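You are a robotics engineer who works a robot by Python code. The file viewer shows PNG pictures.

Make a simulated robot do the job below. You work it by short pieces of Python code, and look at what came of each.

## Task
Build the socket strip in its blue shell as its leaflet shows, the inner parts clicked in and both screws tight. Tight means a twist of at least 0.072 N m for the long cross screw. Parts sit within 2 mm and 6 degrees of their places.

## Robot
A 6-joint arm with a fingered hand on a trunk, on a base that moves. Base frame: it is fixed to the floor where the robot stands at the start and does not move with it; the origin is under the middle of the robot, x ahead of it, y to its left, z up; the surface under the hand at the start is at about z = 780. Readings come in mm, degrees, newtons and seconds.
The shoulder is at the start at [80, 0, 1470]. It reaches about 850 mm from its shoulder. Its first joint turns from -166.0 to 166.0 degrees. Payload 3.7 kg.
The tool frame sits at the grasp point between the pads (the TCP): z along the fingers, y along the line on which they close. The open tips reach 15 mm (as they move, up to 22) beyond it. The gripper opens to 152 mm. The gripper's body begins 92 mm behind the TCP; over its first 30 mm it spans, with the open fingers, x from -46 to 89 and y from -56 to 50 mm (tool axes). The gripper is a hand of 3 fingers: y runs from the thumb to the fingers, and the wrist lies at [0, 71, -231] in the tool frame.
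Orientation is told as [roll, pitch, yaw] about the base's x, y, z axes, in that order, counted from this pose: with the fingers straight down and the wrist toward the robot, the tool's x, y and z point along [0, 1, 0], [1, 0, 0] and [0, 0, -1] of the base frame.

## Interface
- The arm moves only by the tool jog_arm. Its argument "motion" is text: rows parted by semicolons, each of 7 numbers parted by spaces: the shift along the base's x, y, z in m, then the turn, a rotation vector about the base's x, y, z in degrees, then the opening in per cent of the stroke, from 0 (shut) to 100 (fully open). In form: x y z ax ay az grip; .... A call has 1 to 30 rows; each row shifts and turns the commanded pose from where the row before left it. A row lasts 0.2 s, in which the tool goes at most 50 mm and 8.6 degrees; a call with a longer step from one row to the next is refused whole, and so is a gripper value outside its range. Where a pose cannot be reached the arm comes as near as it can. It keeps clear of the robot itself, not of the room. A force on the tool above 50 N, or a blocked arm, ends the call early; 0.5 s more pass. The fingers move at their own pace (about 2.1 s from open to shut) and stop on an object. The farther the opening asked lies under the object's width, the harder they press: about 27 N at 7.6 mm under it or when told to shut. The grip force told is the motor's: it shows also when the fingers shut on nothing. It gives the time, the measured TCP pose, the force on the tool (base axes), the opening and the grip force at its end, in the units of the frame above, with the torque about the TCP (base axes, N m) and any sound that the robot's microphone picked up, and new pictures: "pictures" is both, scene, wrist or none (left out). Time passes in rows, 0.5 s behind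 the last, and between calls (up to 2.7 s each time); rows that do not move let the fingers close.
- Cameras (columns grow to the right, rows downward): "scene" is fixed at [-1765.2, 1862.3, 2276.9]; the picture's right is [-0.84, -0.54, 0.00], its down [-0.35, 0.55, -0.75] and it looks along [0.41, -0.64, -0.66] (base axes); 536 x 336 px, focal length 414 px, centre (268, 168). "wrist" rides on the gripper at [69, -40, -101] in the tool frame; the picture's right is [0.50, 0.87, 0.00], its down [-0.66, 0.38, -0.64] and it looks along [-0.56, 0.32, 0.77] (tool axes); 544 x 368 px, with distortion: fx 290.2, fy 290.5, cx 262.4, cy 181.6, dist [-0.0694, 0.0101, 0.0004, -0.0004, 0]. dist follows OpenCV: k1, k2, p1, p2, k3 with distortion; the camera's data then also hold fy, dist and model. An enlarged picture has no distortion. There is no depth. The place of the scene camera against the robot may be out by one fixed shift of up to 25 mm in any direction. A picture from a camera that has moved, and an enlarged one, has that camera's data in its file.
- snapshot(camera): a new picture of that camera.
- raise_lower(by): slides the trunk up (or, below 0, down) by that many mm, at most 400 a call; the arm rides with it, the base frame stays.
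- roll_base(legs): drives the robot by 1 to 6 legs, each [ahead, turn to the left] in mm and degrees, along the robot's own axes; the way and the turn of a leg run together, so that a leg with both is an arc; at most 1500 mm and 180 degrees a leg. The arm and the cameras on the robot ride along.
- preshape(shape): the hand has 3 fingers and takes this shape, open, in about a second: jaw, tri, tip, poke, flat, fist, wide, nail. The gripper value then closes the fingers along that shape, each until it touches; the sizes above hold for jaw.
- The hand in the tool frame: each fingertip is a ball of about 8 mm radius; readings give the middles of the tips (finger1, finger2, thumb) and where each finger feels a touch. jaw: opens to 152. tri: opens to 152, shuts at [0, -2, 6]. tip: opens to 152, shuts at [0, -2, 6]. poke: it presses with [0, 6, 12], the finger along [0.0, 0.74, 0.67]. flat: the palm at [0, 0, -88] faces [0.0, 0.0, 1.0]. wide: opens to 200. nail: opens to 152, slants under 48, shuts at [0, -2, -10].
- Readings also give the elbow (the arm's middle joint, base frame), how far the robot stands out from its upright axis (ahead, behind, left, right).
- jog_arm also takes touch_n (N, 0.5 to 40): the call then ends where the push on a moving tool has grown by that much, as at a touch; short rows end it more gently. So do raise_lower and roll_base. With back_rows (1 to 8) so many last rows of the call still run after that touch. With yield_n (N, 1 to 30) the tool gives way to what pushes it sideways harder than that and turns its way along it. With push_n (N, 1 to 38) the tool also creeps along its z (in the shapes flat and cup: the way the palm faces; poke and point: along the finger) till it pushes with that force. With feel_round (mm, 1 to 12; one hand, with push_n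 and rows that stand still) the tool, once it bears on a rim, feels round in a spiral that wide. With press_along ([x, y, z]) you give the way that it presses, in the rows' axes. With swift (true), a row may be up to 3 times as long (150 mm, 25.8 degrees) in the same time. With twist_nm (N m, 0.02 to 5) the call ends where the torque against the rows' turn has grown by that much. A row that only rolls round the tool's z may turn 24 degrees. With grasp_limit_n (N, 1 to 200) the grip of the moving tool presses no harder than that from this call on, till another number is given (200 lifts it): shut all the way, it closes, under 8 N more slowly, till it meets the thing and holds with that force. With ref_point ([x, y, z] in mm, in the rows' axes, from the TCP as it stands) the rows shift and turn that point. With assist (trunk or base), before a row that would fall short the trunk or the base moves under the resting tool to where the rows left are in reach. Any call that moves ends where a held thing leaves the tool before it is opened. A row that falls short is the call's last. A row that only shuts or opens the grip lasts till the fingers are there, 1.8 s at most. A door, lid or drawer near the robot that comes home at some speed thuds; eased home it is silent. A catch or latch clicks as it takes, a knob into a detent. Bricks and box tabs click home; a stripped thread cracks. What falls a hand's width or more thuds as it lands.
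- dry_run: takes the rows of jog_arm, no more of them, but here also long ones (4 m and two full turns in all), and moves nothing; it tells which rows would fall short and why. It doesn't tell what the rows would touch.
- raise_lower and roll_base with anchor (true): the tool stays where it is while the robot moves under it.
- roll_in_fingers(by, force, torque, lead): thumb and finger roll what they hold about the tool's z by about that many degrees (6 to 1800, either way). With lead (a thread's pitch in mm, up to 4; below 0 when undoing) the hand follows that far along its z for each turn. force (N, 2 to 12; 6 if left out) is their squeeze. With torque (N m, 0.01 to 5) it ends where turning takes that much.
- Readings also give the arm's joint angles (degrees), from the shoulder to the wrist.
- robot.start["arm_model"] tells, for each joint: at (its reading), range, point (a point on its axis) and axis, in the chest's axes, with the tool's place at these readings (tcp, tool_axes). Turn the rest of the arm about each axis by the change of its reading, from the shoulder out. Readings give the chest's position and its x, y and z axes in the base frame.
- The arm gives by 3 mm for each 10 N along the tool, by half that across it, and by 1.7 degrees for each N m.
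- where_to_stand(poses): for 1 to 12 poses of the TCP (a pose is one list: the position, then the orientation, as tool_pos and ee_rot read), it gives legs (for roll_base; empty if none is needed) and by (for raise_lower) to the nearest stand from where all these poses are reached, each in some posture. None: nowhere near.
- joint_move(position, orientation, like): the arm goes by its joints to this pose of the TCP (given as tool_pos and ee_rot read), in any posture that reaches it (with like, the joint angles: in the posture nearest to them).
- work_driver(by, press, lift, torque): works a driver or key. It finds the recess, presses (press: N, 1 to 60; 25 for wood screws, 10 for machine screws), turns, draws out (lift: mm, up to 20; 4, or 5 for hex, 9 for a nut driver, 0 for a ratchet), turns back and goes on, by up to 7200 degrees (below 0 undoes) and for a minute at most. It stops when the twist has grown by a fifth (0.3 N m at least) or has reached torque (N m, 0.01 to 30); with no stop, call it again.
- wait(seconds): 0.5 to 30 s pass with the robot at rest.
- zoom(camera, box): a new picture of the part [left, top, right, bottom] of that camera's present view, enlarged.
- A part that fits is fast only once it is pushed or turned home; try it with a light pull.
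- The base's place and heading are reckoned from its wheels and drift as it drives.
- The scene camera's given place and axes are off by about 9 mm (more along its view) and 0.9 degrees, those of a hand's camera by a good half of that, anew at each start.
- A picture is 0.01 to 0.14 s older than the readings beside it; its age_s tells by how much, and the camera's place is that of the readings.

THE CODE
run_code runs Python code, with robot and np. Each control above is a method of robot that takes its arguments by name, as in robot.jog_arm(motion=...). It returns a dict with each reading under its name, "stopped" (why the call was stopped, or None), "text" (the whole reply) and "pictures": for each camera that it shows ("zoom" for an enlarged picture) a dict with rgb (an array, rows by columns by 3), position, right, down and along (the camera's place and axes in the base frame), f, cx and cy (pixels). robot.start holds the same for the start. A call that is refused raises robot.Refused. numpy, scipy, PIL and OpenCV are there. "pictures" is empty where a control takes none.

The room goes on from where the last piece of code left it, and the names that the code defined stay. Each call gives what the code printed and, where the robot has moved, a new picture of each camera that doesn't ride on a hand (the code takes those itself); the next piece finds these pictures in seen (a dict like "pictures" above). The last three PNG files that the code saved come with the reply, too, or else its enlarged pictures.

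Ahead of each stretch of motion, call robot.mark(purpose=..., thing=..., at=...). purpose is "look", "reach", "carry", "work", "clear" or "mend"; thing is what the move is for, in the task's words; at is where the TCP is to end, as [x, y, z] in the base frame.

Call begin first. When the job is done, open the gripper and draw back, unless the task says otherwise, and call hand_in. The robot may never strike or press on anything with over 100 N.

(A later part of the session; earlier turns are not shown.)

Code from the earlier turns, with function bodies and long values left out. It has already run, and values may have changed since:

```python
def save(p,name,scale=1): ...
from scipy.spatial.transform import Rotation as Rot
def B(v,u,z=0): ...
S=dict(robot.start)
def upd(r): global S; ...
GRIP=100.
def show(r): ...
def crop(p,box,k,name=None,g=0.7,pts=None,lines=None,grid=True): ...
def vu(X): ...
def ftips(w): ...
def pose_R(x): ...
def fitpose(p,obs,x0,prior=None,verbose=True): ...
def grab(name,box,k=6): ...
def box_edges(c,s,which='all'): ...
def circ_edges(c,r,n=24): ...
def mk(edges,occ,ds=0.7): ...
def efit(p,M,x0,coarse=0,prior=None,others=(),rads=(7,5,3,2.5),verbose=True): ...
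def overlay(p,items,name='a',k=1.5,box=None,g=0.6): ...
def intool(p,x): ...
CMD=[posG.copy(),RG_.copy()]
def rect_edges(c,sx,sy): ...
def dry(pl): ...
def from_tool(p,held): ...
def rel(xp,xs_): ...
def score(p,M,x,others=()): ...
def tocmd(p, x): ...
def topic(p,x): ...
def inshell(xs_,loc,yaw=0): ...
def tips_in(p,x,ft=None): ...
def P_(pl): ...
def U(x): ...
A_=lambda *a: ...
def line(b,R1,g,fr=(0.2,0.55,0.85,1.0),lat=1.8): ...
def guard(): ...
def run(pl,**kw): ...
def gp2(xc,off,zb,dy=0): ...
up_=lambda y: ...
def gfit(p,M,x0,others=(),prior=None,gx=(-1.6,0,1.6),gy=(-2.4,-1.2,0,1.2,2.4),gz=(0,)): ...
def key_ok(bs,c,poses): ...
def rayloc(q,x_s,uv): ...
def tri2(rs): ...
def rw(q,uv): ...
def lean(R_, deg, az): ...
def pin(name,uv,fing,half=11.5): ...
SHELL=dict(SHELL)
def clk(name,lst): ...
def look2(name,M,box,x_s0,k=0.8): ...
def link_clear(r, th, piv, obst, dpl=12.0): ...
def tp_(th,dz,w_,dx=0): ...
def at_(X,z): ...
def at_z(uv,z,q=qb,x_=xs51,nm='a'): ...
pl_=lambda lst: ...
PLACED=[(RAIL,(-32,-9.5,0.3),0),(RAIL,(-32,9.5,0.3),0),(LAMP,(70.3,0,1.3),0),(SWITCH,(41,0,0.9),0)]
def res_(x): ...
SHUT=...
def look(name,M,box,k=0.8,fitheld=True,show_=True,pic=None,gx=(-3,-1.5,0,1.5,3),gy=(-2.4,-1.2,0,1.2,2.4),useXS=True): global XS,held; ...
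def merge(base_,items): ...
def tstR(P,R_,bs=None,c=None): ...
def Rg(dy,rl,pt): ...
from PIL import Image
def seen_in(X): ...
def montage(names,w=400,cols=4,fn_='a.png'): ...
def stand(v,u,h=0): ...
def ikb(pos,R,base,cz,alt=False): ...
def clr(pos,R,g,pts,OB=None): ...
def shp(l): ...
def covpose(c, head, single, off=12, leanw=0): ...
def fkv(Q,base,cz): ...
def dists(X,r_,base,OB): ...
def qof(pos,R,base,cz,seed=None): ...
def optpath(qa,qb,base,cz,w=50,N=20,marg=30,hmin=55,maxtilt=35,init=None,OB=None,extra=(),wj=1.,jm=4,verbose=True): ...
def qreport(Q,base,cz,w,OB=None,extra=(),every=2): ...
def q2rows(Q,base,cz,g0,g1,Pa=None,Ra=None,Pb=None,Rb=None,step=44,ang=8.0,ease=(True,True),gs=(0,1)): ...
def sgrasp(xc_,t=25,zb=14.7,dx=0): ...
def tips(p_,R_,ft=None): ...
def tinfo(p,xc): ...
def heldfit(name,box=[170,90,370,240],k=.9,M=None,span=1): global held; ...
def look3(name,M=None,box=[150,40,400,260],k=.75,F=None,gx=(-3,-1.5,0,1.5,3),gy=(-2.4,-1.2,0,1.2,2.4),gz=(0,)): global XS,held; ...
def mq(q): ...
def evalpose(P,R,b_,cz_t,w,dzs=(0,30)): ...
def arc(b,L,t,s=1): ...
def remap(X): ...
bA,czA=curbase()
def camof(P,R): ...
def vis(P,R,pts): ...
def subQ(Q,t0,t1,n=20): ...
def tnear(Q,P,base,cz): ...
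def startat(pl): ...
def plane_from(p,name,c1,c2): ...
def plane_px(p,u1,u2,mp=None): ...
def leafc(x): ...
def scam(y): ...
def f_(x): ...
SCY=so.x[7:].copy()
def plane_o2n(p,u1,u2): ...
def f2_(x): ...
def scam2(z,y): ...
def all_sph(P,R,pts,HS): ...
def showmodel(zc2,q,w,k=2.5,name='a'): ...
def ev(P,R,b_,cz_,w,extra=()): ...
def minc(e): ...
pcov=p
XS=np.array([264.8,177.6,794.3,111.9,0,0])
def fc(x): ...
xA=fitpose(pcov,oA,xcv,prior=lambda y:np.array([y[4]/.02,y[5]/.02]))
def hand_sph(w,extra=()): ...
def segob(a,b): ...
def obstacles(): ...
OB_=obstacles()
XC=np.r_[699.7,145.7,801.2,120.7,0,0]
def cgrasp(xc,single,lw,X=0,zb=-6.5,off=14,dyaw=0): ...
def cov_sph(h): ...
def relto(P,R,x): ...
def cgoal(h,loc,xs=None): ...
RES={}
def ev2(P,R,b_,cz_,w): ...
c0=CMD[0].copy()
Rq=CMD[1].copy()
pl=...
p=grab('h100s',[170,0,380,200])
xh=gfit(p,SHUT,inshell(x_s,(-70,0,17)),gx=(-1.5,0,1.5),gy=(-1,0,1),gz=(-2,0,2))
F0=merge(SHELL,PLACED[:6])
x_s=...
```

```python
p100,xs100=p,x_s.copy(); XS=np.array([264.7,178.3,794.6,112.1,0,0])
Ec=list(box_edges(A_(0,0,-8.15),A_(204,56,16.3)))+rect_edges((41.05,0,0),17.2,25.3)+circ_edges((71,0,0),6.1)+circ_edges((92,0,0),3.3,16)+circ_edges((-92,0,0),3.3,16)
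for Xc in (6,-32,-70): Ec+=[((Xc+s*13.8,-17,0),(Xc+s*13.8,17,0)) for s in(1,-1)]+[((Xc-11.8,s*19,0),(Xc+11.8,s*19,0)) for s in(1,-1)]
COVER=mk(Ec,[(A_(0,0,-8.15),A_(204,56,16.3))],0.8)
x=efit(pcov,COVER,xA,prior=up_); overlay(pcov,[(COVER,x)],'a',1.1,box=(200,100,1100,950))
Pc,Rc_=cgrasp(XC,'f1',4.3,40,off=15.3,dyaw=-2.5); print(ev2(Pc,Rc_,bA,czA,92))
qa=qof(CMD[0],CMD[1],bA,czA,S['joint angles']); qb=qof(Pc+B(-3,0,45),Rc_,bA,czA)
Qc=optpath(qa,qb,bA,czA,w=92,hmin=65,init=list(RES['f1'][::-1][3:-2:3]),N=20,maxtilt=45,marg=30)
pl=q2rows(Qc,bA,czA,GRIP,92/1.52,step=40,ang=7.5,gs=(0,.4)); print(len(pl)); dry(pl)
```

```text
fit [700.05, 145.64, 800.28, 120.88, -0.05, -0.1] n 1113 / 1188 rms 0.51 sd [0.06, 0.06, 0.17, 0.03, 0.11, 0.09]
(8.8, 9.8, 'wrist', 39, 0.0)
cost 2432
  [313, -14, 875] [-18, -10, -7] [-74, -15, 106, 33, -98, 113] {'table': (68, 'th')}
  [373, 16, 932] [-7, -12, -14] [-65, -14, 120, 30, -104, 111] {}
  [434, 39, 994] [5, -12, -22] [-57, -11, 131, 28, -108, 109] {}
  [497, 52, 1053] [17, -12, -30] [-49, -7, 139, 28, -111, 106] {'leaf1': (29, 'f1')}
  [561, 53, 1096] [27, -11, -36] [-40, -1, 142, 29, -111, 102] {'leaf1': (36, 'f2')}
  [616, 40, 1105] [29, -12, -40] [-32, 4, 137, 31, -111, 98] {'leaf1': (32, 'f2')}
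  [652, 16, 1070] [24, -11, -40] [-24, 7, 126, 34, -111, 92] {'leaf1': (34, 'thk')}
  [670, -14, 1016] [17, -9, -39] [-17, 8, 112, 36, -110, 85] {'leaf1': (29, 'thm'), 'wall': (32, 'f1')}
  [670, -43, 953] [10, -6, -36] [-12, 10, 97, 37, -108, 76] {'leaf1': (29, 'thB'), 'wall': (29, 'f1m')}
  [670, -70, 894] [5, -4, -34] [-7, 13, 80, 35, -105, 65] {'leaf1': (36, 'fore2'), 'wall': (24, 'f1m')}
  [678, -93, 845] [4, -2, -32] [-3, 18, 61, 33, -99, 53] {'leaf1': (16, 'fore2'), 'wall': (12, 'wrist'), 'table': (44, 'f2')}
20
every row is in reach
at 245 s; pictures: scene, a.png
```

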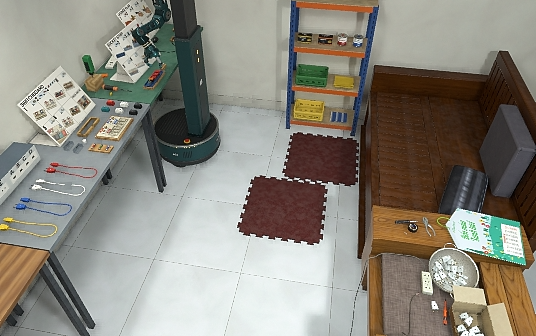

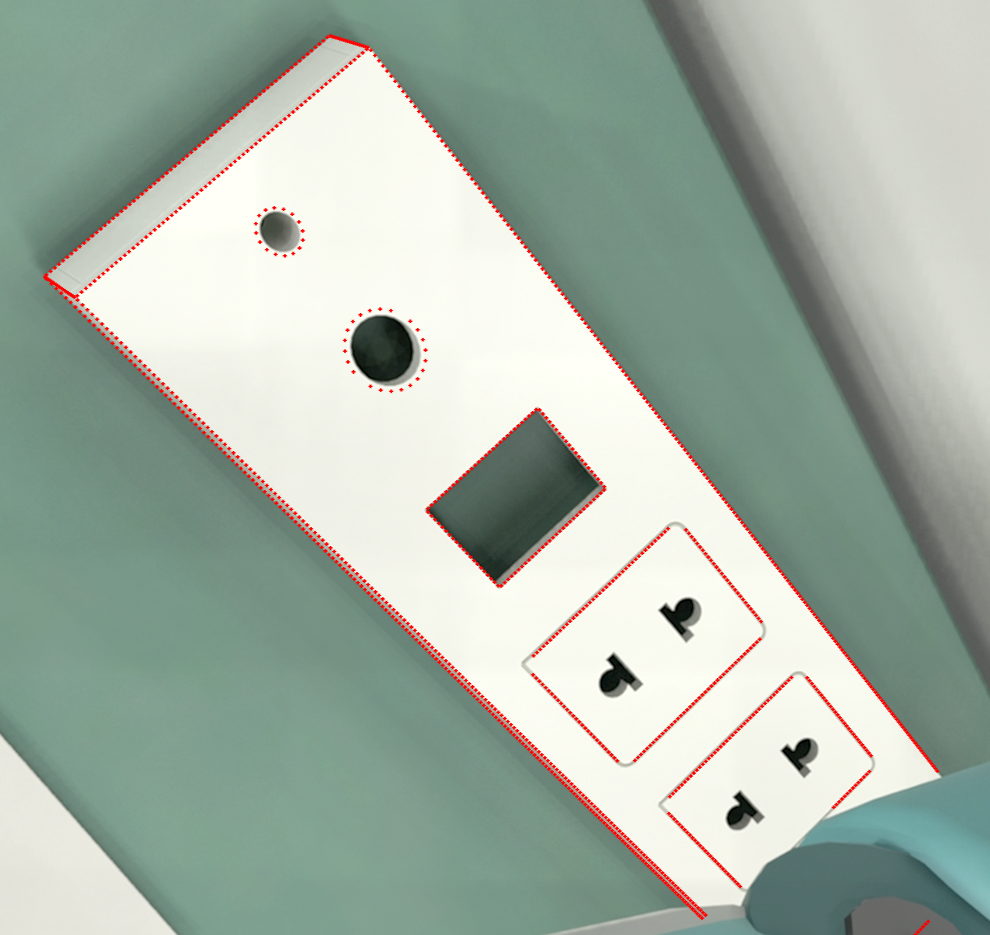

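```python
Ec=list(box_edges(A_(0,0,-8.15),A_(204,56,16.3)))+rect_edges((41.05,0,0),17.2,25.3)+circ_edges((71,0,0),5.25)+circ_edges((92,0,0),2.75,16)+circ_edges((-92,0,0),2.75,16)
for Xc in (6,-32,-70): Ec+=[((Xc+s*13.8,-17,0),(Xc+s*13.8,17,0)) for s in(1,-1)]+[((Xc-11.8,s*19,0),(Xc+11.8,s*19,0)) for s in(1,-1)]
COVER=mk(Ec,[(A_(0,0,-8.15),A_(204,56,16.3))],0.8)
qb=qof(Pc+B(-5,0,45),Rc_,bA,czA); Qc=Qc+(qb-Qc[-1])*np.linspace(0,1,len(Qc))[:,None]**4
pl=startat(q2rows(Qc,bA,czA,GRIP,92/1.52,step=36,ang=7,gs=(0,.4)))
robot.mark(purpose='reach',thing='white cover',at=Pc.round().tolist())
r=run(pl)
p=grab('h101s',[0,0,544,368],k=3)
xc=gfit(p,COVER,np.r_[XC[:3],120.8,0,0],prior=up_,gx=(-2,0,2),gy=(-3,-1.5,0,1.5,3),gz=(-2,0,2)); overlay(p,[(COVER,xc)],'a',.75); print(tocmd(p,xc))
z2=robot.zoom(camera='scene',box=[85,10,165,90])['pictures']['zoom']; showmodel(scam2(z2,SCY),np.delete(S['joint angles'],2),92,k=2.4,name='b')
```

```text
{'stopped': None, 'time_s': 250.2, 'tool_pos': [662.6, 169.7, 842.5], 'ee_rot': [3.9, -2.3, -31.8], 'force': [0.3, 0.4, -0.6], 'ft_torque': [-0.05, -0.03, -0.02], 'grip_width': 91.5, 'grip_force': 0.0, 'joint angles': [-2.7, 18.0, 0.0, 60.5, 32.5, -98.4, 52.8]}
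   fingertips: [[47.1, 26.7, 7.1], [-46.5, 27.6, 6.2], [0.7, -54.1, 6.4]]
   joints allow a turn about the tool's z of: [110.0, -240.0]
  reading-cmd vuz [ 1.21 -0.99 -2.04]
h101s (1209, 1778, 3) 16 tiles axes spread 0.0
scores [4.55, 4.54, 4.46, 4.46, 4.43, 4.39, 4.34, 4.32]
fit [699.8, 145.06, 800.99, 120.65, 0.02, -0.21] n 1172 / 1200 rms 0.61 sd [0.03, 0.04, 0.07, 0.02, 0.13, 0.05]
[698.29 146.88 802.79 120.68   0.08  -0.35]
at 250 s; pictures: scene, a.png, b.png
```

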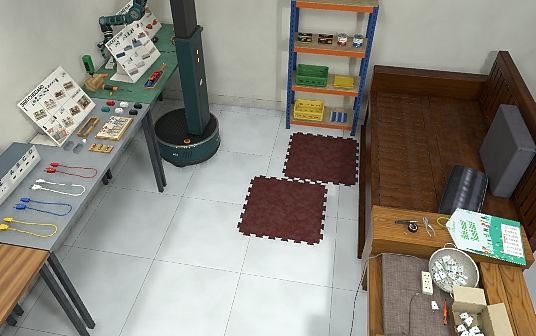

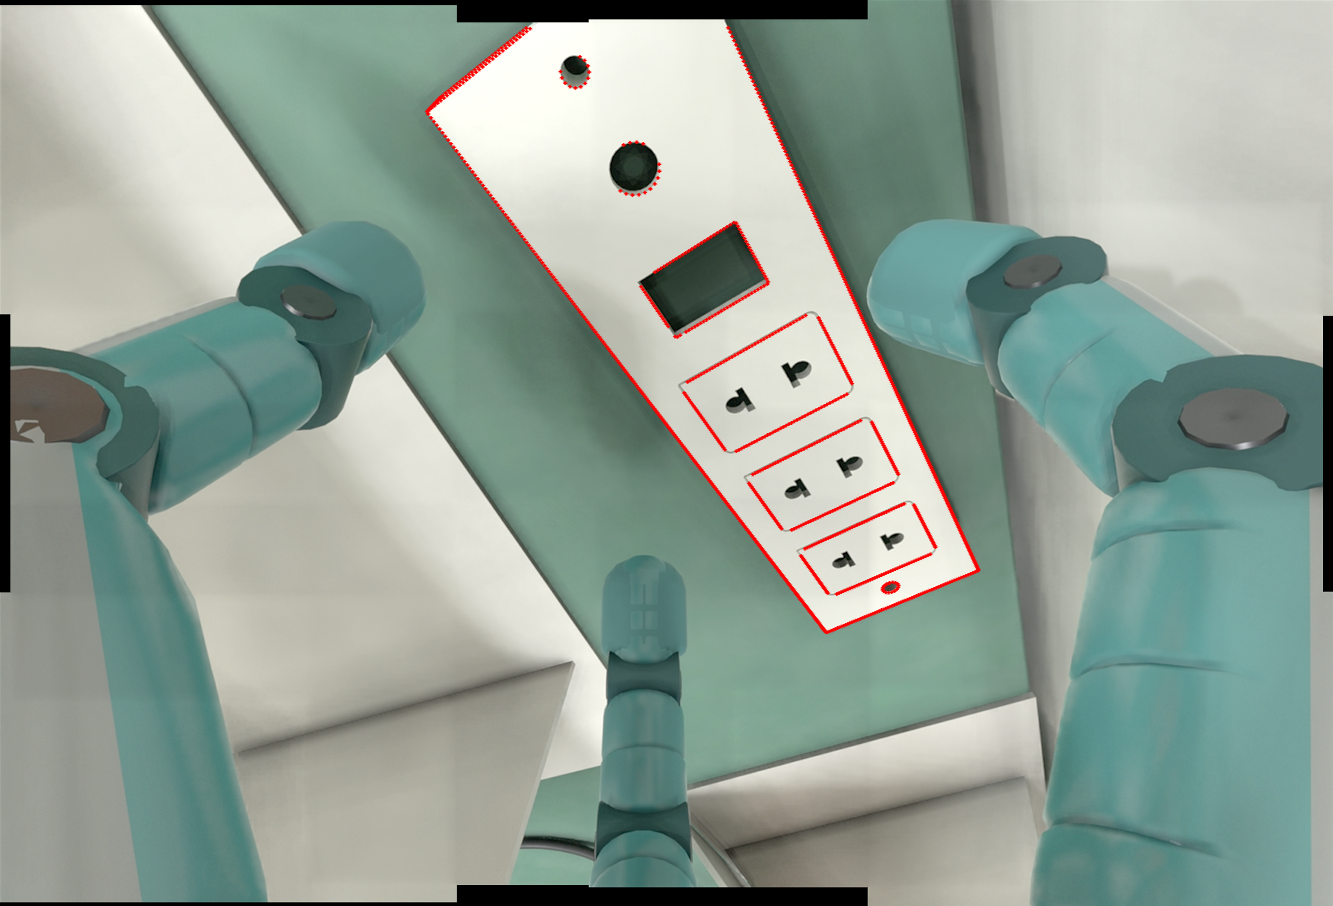

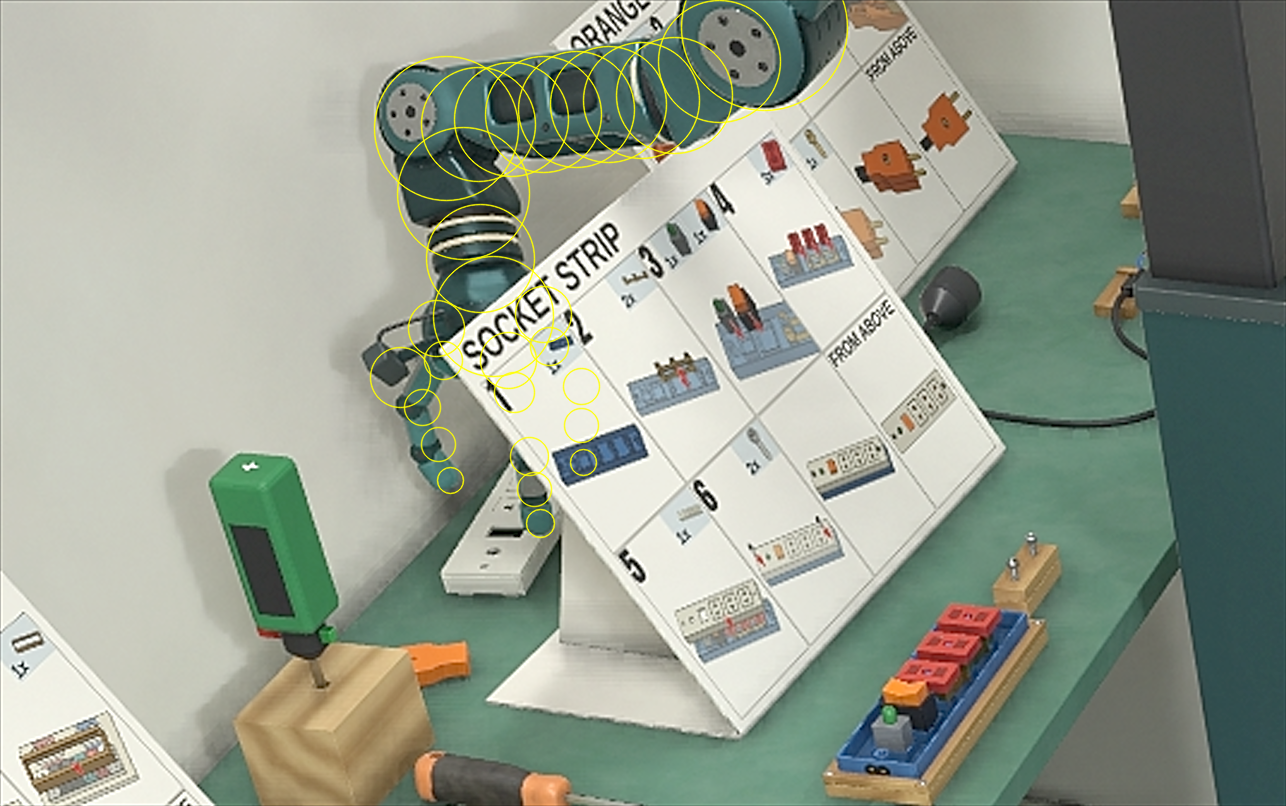

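```python
xc_=tocmd(p,xc); xc_[4:]=0
Pc,Rc_=cgrasp(xc_,'f1',4.3,40,zb=-6.3,off=15.0,dyaw=-2.5); print(ev2(Pc,Rc_,bA,czA,92),(tips(Pc,Rc_,ftips(92))-xc_[:3])@pose_R(xc_))
pl=line(Pc,Rc_,GRIP,fr=(0.15,0.35,0.55,0.75,0.9,1.0),lat=2.2); dry(pl)
r=run(pl,touch_n=5)
p=grab('h102s',[0,0,544,368],k=3)
xc=gfit(p,COVER,topic(p,xc_),prior=up_,gx=(-1.5,0,1.5),gy=(-1.5,0,1.5),gz=(-1.5,0,1.5)); overlay(p,[(COVER,xc)],'a',.75); print(tocmd(p,xc)); tinfo(p,xc) if 'touch' in r else print(tips_in(p,xc,np.array(S['fingertips'])))
z2=robot.zoom(camera='scene',box=[100,10,150,50])['pictures']['zoom']; save(z2,'b.png',2.2)
```

```text
(8.1, 10.3, 'wrist', 41, 0.0) [[ 37.64 -38.8   -3.38]
 [ -5.54  43.93  -9.6 ]
 [ 87.9   39.86  -9.29]]
every row is in reach
{'stopped': None, 'time_s': 252.4, 'tool_pos': [665.8, 173.1, 802.0], 'ee_rot': [3.7, -2.3, -31.9], 'force': [0.1, 0.5, 0.0], 'ft_torque': [0.0, -0.04, 0.0], 'grip_width': 91.5, 'grip_force': 0.0, 'joint angles': [-3.1, 24.0, 0.0, 40.6, 32.4, -86.3, 45.6]}
   fingertips: [[47.1, 26.7, 7.1], [-46.5, 27.6, 6.2], [0.7, -54.1, 6.4]]
   joints allow a turn about the tool's z of: [110.0, -30.0]
  reading-cmd vuz [ 1.   -0.74  0.65]
h102s (1209, 1778, 3) 16 tiles axes spread 0.0
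scores [4.65, 4.43, 4.4, 4.39, 4.29, 4.03, 4.02, 4.01]
fit [699.94, 145.76, 802.06, 120.61, 0.04, -0.23] n 1240 / 1242 rms 0.6 sd [0.02, 0.03, 0.04, 0.02, 0.11, 0.03]
[699.94 145.87 801.6  120.62   0.03  -0.34]
[[ 39.8 -38.1  -3.5]
 [ -4.3  44.3  -8.6]
 [ 89.9  40.2  -9. ]]
at 252 s; pictures: scene, a.png, b.png
```

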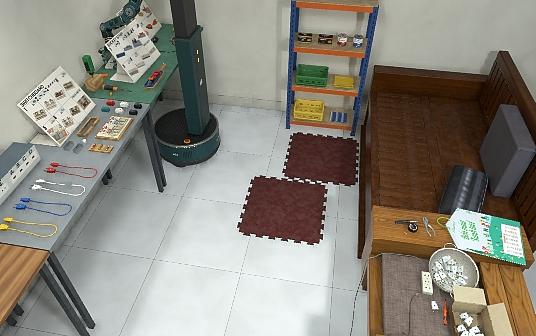

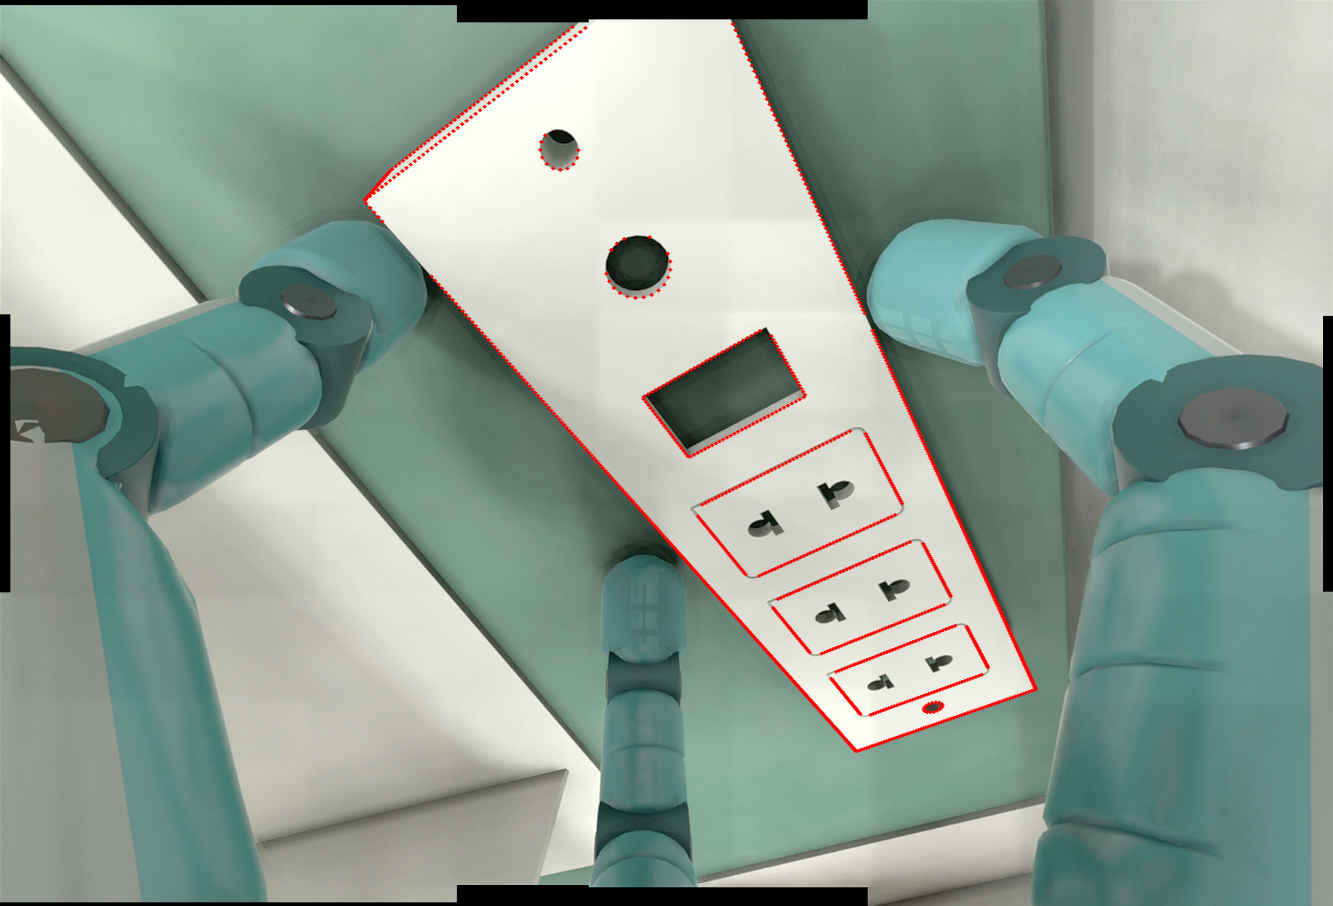

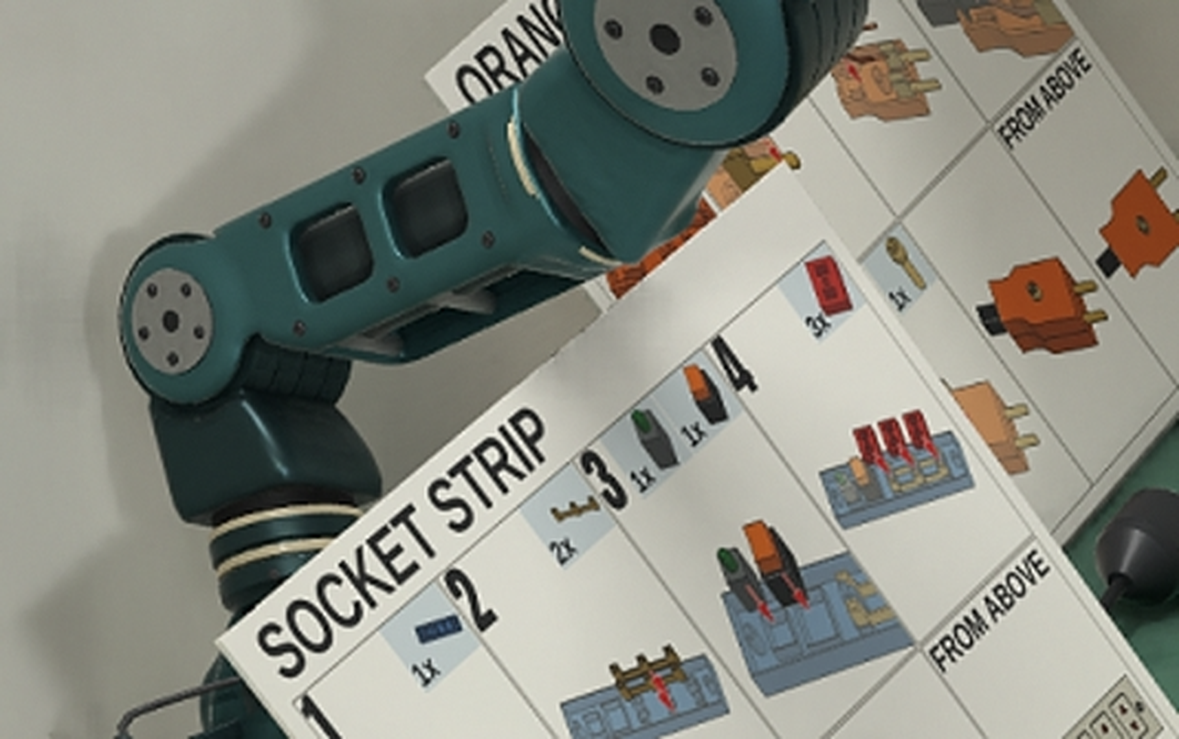

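```python
xc_=tocmd(p,xc); Rq=CMD[1].copy(); Pn=CMD[0].copy()
r=run(P_([(Pn,Rq,0),(Pn,Rq,0)]),grasp_limit_n=12)
p=grab('h103s',[0,0,544,368],k=3)
xc=gfit(p,COVER,topic(p,xc_),gx=(-1.5,0,1.5),gy=(-1.5,0,1.5,3,4.5),gz=(0,)); overlay(p,[(COVER,xc)],'a',.75); print(tocmd(p,xc)); tinfo(p,xc)
```

```text
{'stopped': None, 'time_s': 253.7, 'tool_pos': [665.6, 172.9, 802.0], 'ee_rot': [3.7, -2.3, -31.9], 'force': [0.3, -0.2, -1.0], 'ft_torque': [-0.03, 0.02, 0.01], 'grip_width': 65.4, 'grip_force': 0.1, 'joint angles': [-3.1, 24.0, 0.0, 40.6, 32.4, -86.3, 45.6]}
   mean force: [0.06, -0.23, 0.11]
   fingertips: [[44.3, 25.4, 7.2], [-33.4, 20.0, 7.0], [0.3, -37.6, 6.1]]
   touch: [[38.5, 22.0, 5.2], [-27.3, 23.3, 7.0], [6.7, -33.3, 7.2]]
   joints allow a turn about the tool's z of: [110.0, -30.0]
  reading-cmd vuz [ 0.74 -0.85  0.65]
h103s (1209, 1778, 3) 16 tiles axes spread 0.0
scores [2.78, 2.39, 2.31, 2.14, 1.8, 1.79, 1.74, 1.73]
fit [697.47, 145.16, 801.92, 117.85, 0.3, -0.24] n 1172 / 1173 rms 0.63 sd [0.03, 0.03, 0.05, 0.02, 0.18, 0.04]
[697.62 145.49 801.46 117.86   0.26  -0.35]
tips [[40.5, -35.3, -3.5], [6.0, 34.3, -8.8], [72.7, 34.3, -8.1]]
touch [[40.6, -28.5, -2.1], [6.2, 27.4, -8.3], [72.2, 26.6, -8.6]]
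at 254 s; pictures: scene, a.png
```

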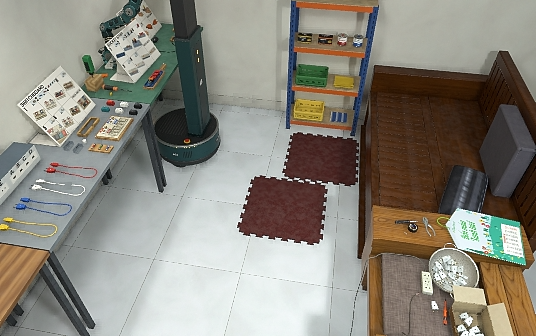

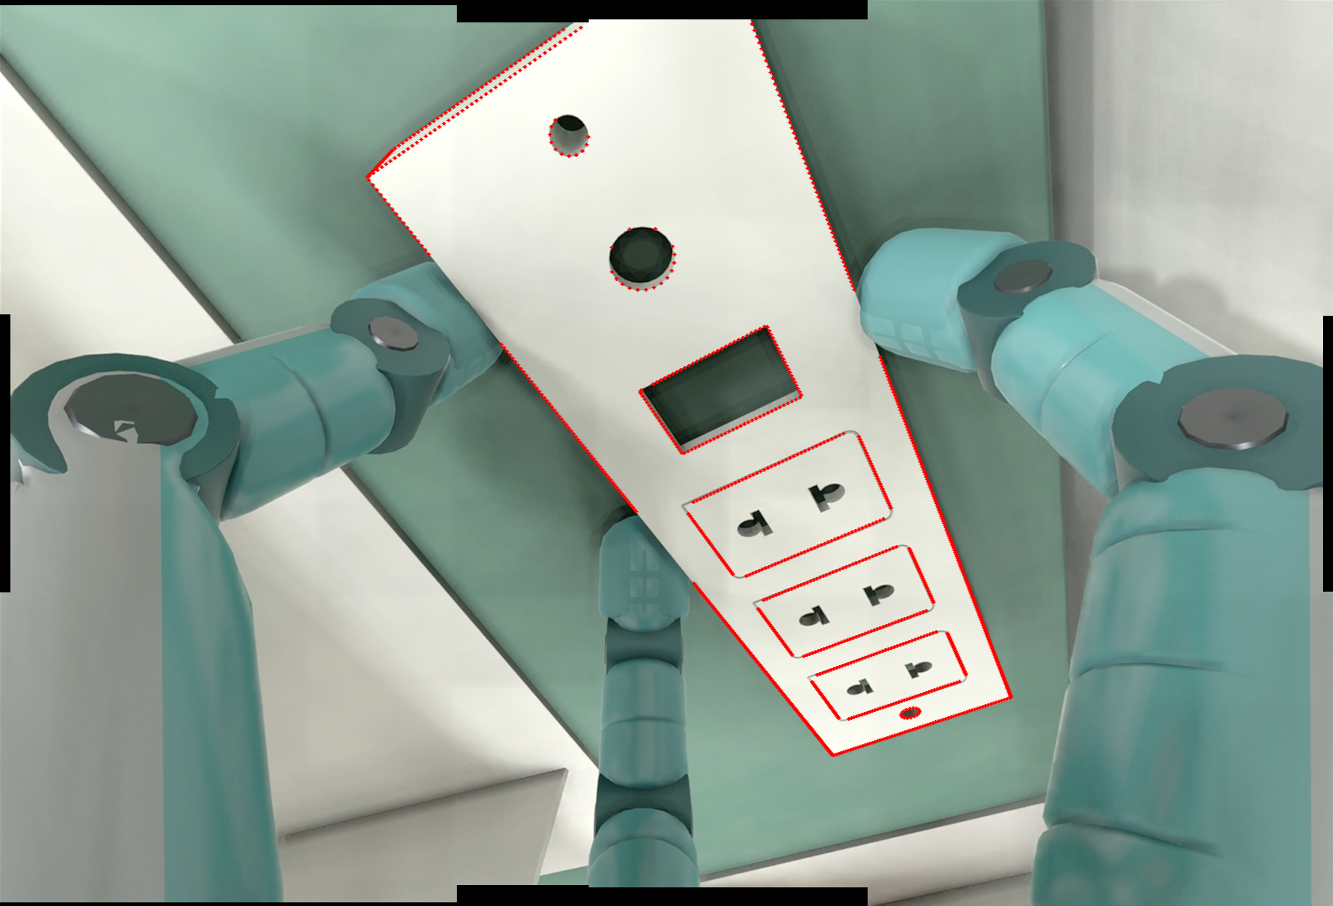

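```python
xc_=tocmd(p,xc); r=upd(robot.wait(seconds=0.8)); show(r)
p=grab('h104s',[0,0,544,368],k=3)
xc=gfit(p,COVER,topic(p,xc_),gx=(-1.5,0,1.5),gy=(-3,-1.5,0,1.5),gz=(0,)); overlay(p,[(COVER,xc)],'a',.75); print(tocmd(p,xc)); tinfo(p,xc)
```

```text
{'stopped': None, 'time_s': 254.5, 'tool_pos': [665.7, 172.9, 802.1], 'ee_rot': [3.7, -2.3, -31.9], 'force': [0.1, 0.2, -0.5], 'ft_torque': [0.02, -0.02, 0.01], 'grip_width': 64.9, 'grip_force': 0.0, 'joint angles': [-3.1, 24.0, 0.0, 40.6, 32.4, -86.4, 45.6]}
   mean force: [-0.01, -0.19, 0.4]
   fingertips: [[48.5, 28.4, 5.7], [-25.9, 15.0, 6.8], [0.2, -39.9, 6.2]]
   touch: [[41.8, 23.7, 5.4], [-20.7, 18.6, 6.9], -]
h104s (1209, 1778, 3) 16 tiles axes spread 0.00020000000000000573
scores [0.61, 0.56, 0.53, 0.48, 0.47, 0.44, 0.44, 0.43]
fit [697.56, 147.54, 801.65, 117.35, -3.42, -0.86] n 241 / 1132 rms 1.07 sd [0.16, 0.28, 0.29, 0.07, 0.43, 0.15]
[697.62 147.77 801.18 117.36  -3.45  -0.97]
tips [[38.4, -38.7, -4.3], [11.7, 32.0, -6.1], [72.2, 37.8, -6.3]]
touch [[39.0, -30.6, -4.1], [11.3, 25.7, -6.1], None]
at 265 s; pictures: scene, a.png
```

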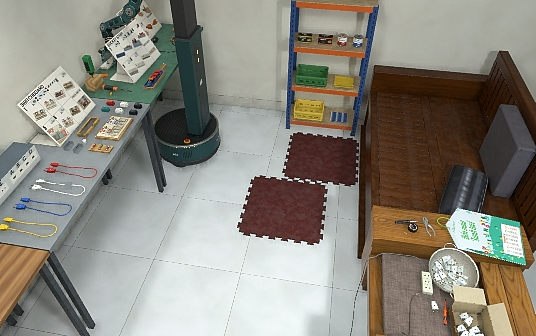

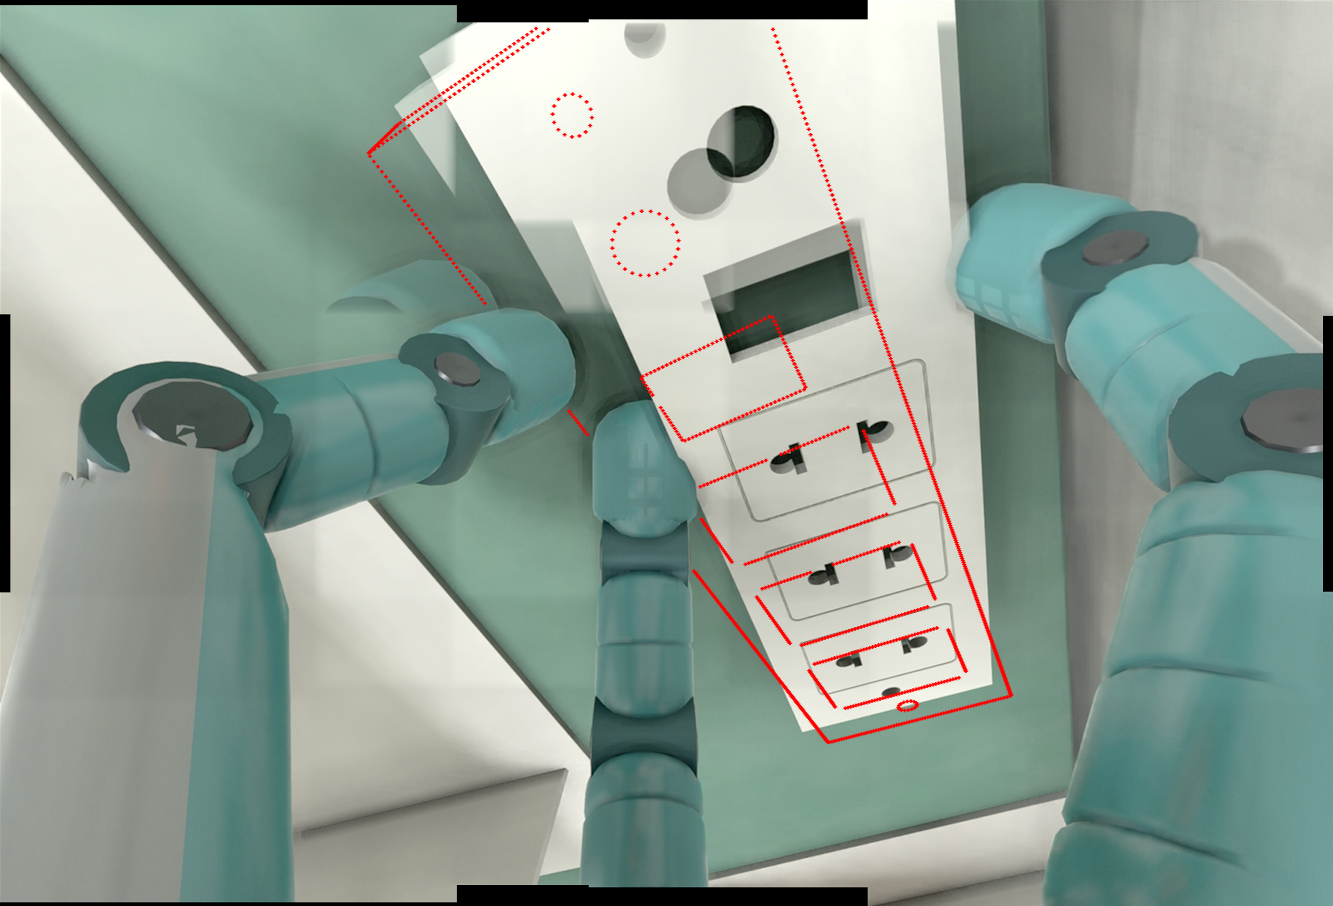

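```python
r=upd(robot.wait(seconds=0.5)); show(r)
sn=robot.snapshot(camera='wrist'); Image.fromarray(sn['pictures']['wrist']['rgb']).resize((1088,736)).save('b.png')
p=grab('h105s',[0,0,544,368],k=3); crop(p,(0,0,1778,1209),.75,'a')
```

```text
{'stopped': None, 'time_s': 267.9, 'tool_pos': [665.7, 173.0, 802.0], 'ee_rot': [3.7, -2.3, -31.9], 'force': [-1.0, 0.1, -1.3], 'ft_torque': [-0.01, -0.01, -0.01], 'grip_width': 52.0, 'grip_force': 11.9, 'joint angles': [-3.1, 24.0, 0.0, 40.6, 32.4, -86.3, 45.6]}
   mean force: [-0.26, 0.07, -0.67]
   fingertips: [[58.5, 33.0, 5.5], [-3.6, 1.2, 5.1], [-0.8, -23.3, 2.4]]
   touch: [[54.6, 30.2, 4.5], [0.1, 6.5, 8.5], -]
h105s (1209, 1778, 3) 16 tiles axes spread 9.999999999998899e-05
at 280 s; pictures: scene, b.png, a.png
```

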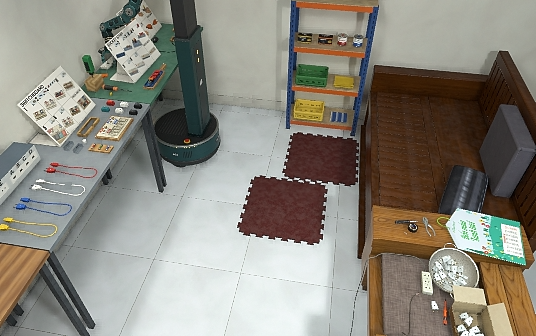

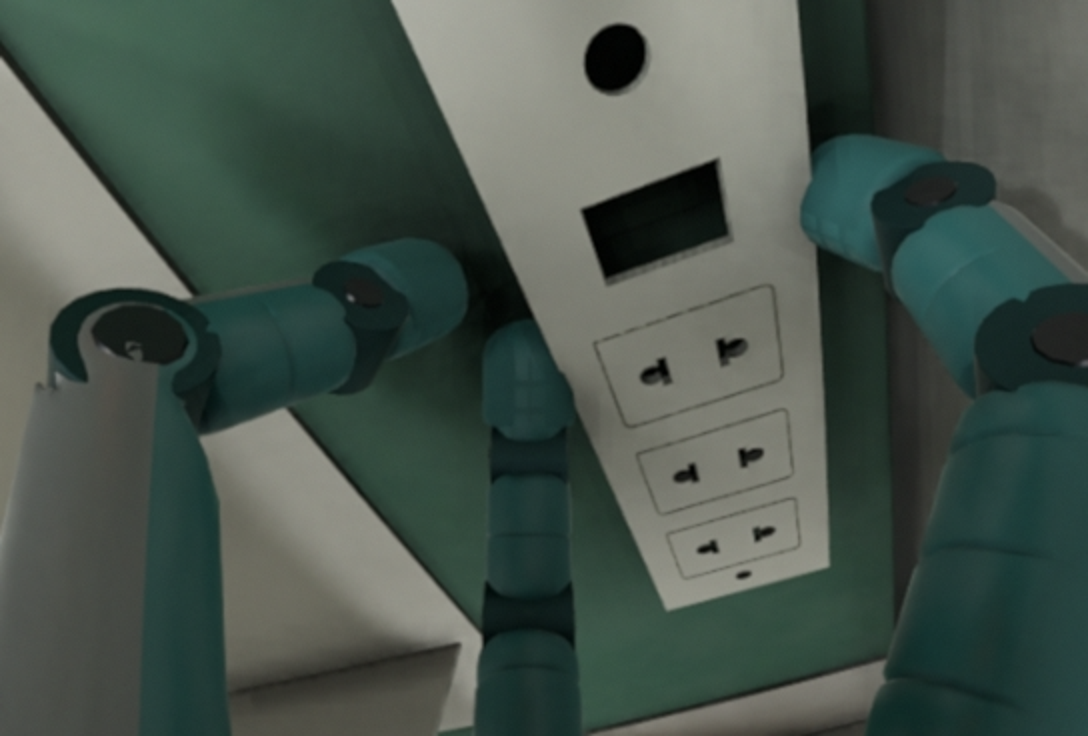

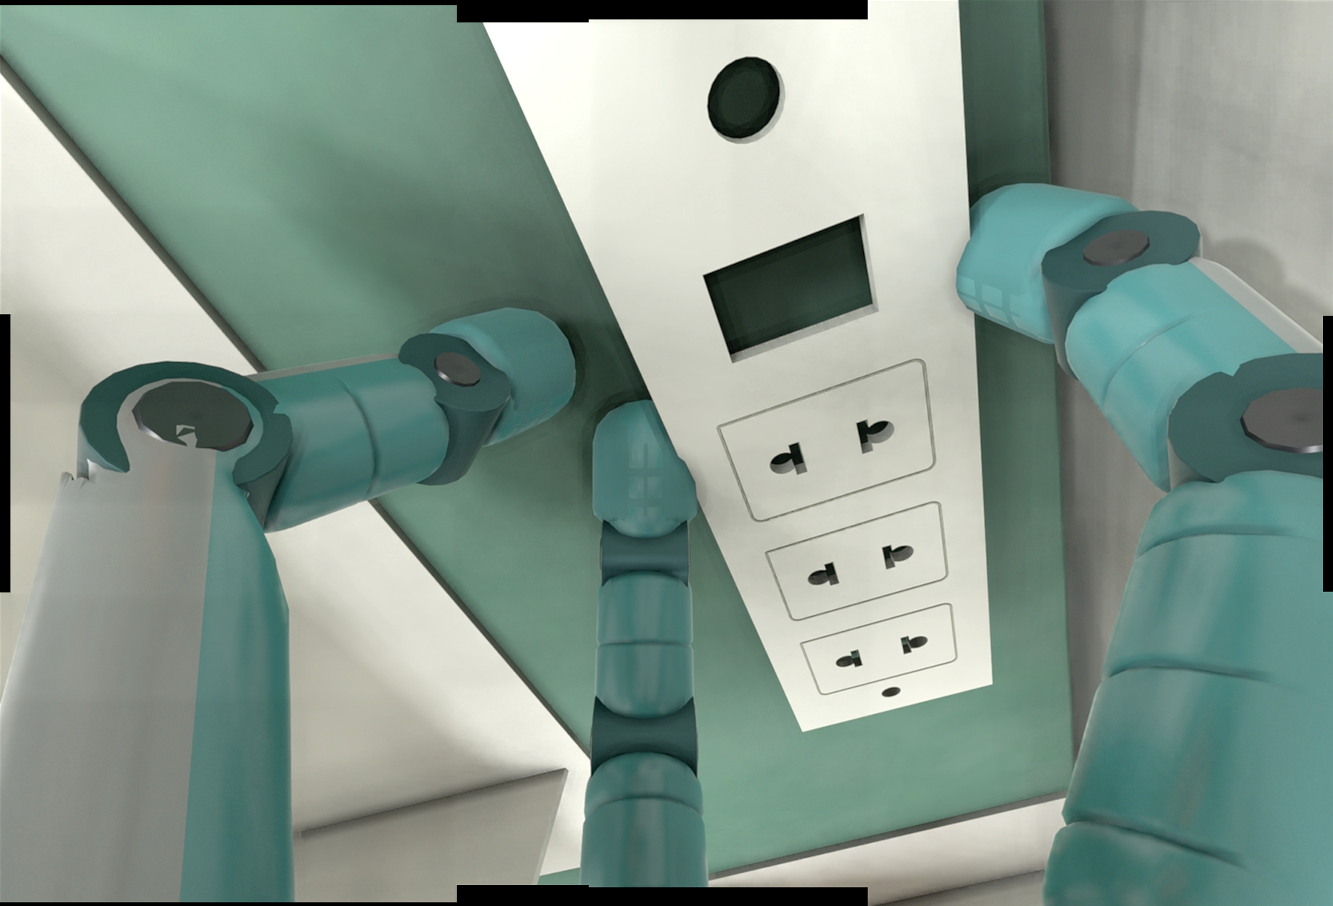

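```python
obs=clk('a',[((71,0,0),(746,100)),((-92,0,0),(891,692)),((-102,28,0),(803,731)),((-102,-28,0),(992,684)),((49.65,12.65,0),(703,275)),((49.65,-12.65,0),(863,214)),((32.45,-12.65,0),(878,310))])
x0=fitpose(p,obs,np.r_[XC[:3],108,0,0]); xc=U(efit(p,COVER,x0)); overlay(p,[(COVER,xc)],'a',.75); xc_=tocmd(p,xc); print(xc_,vu(xc_[:3])); tinfo(p,xc)
print([vu(xc[:3]+pose_R(xc)@A_(a,b_,0)).round(1).tolist() for a,b_ in((102,-28),(102,28),(-102,28),(-102,-28))])
print('f1 ball',vu(tips(CMD[0],CMD[1])[0]))
```

```text
pose [701.92, 163.68, 804.62, 109.1, 0.06, -1.64] rms 0.4 max 0.9
fit [701.98, 163.62, 804.55, 109.13, 0.38, -1.66] n 1025 / 1025 rms 0.66 sd [0.03, 0.06, 0.07, 0.02, 0.17, 0.04]
[702.02 163.84 804.13 109.14   0.37  -1.78] [ 711.68 -114.8   804.13]
tips [[32.4, -34.2, -4.0], [17.9, 33.8, -8.8], [38.7, 47.3, -7.5]]
touch [[32.2, -29.4, -3.4], [16.1, 27.4, -11.7], None]
[[745.2, -14.7, 807.3], [689.2, -11.6, 807.7], [678.0, -215.2, 801.8], [733.9, -218.3, 801.4]]
f1 ball [747.65 -84.17 800.9 ]
at 280 s; pictures: a.png
```

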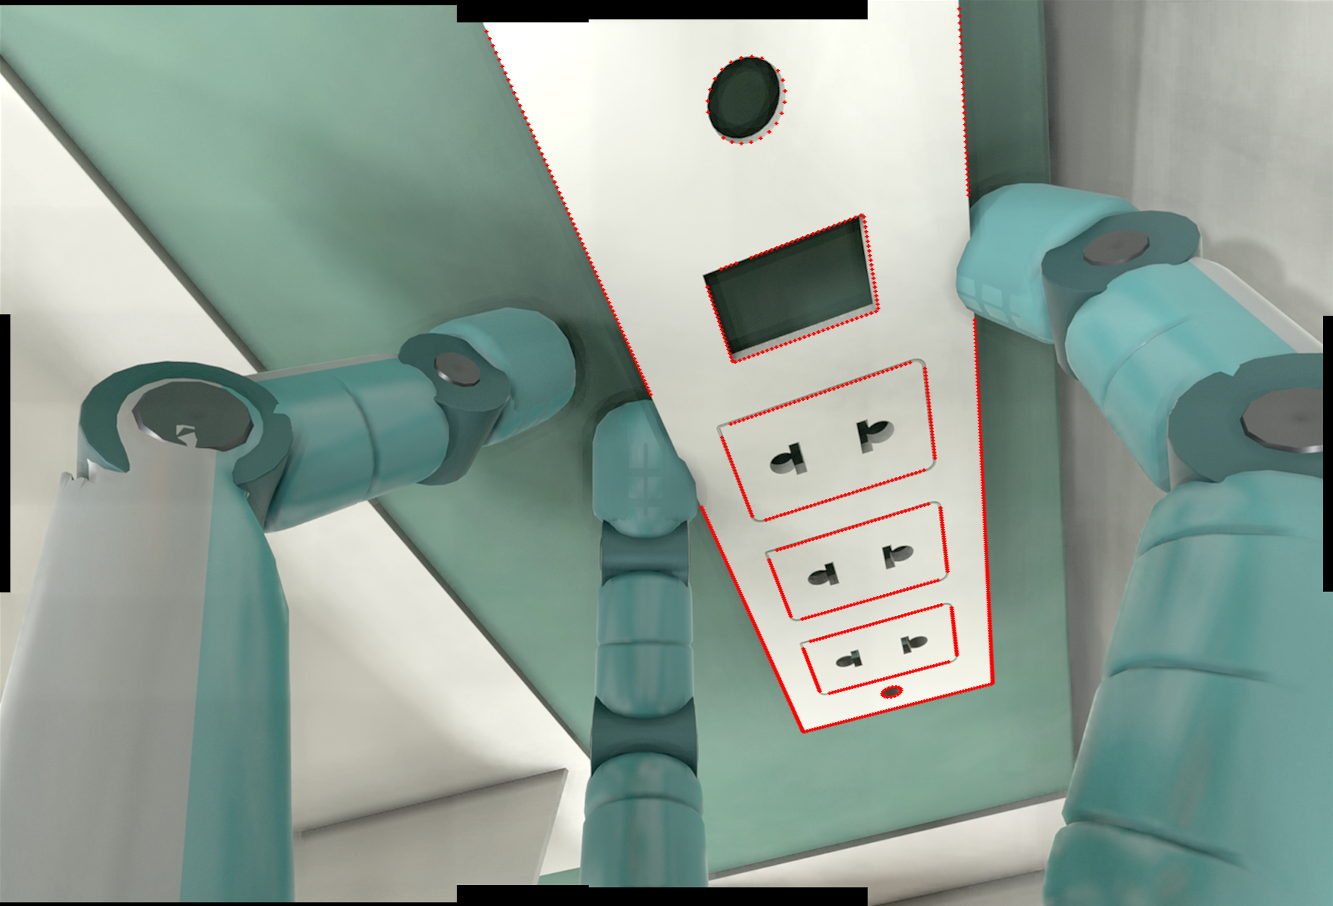

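```python
held=intool(p,xc); hc0=held
robot.mark(purpose='carry',thing='white cover',at=cgoal(held,(0,0,29.5))[0].round().tolist())
c0=CMD[0].copy(); Rq=CMD[1].copy(); r=run(P_([(c0+B(-dz*.15,0,dz),Rq,0) for dz in (2,6,11,14)]))
def g1(name,box=(70,0,523,306)):
    return grab(name,box,k=544/(box[2]-box[0])*0.999)
def covfit(name,box=(70,0,523,306),x0=None,k=2.2):
    global held
    p=g1(name,box); best=None
    for dp in (0,-2,2,-5,5,-9):
        x=from_tool(p,held) if x0 is None else x0.copy(); pv=x[:3]+pose_R(x)@A_(24,0,-7); x[5]+=dp; x[:3]=pv-pose_R(x)@A_(24,0,-7)
        try: y=U(efit(p,COVER,x,rads=(7,5,3,2.5),verbose=False)); s=score(p,COVER,y,())
        except Exception as e: continue
        if best is None or s>best[0]: best=(s,y)
    xc=U(efit(p,COVER,best[1],rads=(3,2.5))); h=intool(p,xc); overlay(p,[(COVER,xc)],'a',k)
    print('score',round(best[0],2),'moved in hand at pinch',(h[1].T@((h[0]+h[1]@A_(24,0,-7))-(held[0]+held[1]@A_(24,0,-7)))).round(2),'rot',np.degrees(Rot.from_matrix(held[1].T@h[1]).as_rotvec()).round(2)); held=h; tinfo(p,xc); return p,xc
p,xc=covfit('h106s')
```

```text
{'stopped': None, 'time_s': 281.4, 'tool_pos': [665.9, 171.8, 814.7], 'ee_rot': [4.0, -2.2, -31.9], 'force': [-0.3, 0.5, -0.9], 'ft_torque': [0.04, 0.06, 0.02], 'grip_width': 52.0, 'grip_force': 11.6, 'joint angles': [-3.1, 21.5, 0.0, 48.3, 32.3, -90.8, 48.4]}
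   fingertips: [[58.5, 33.0, 5.5], [-4.0, 2.3, 4.3], [-0.8, -23.3, 2.4]]
   touch: [[53.9, 29.8, 4.6], [-0.9, 5.9, 9.8], -]
   joints allow a turn about the tool's z of: [110.0, -240.0]
  reading-cmd vuz [ 2.7  -1.98 -0.65]
h106s (395, 584, 3) 1 tiles axes spread 0.0
fit [700.56, 162.5, 816.73, 109.42, 0.25, -3.36] n 1017 / 1026 rms 0.6 sd [0.08, 0.15, 0.17, 0.05, 0.41, 0.09]
score 4.58 moved in hand at pinch [0.07 0.16 0.4 ] rot [-0.04 -1.67  0.23]
tips [[32.3, -34.4, -4.7], [16.9, 33.4, -8.2], [38.8, 47.0, -8.3]]
touch [[31.9, -28.8, -4.2], [15.8, 28.3, -13.2], None]
at 282 s; pictures: scene, a.png
```

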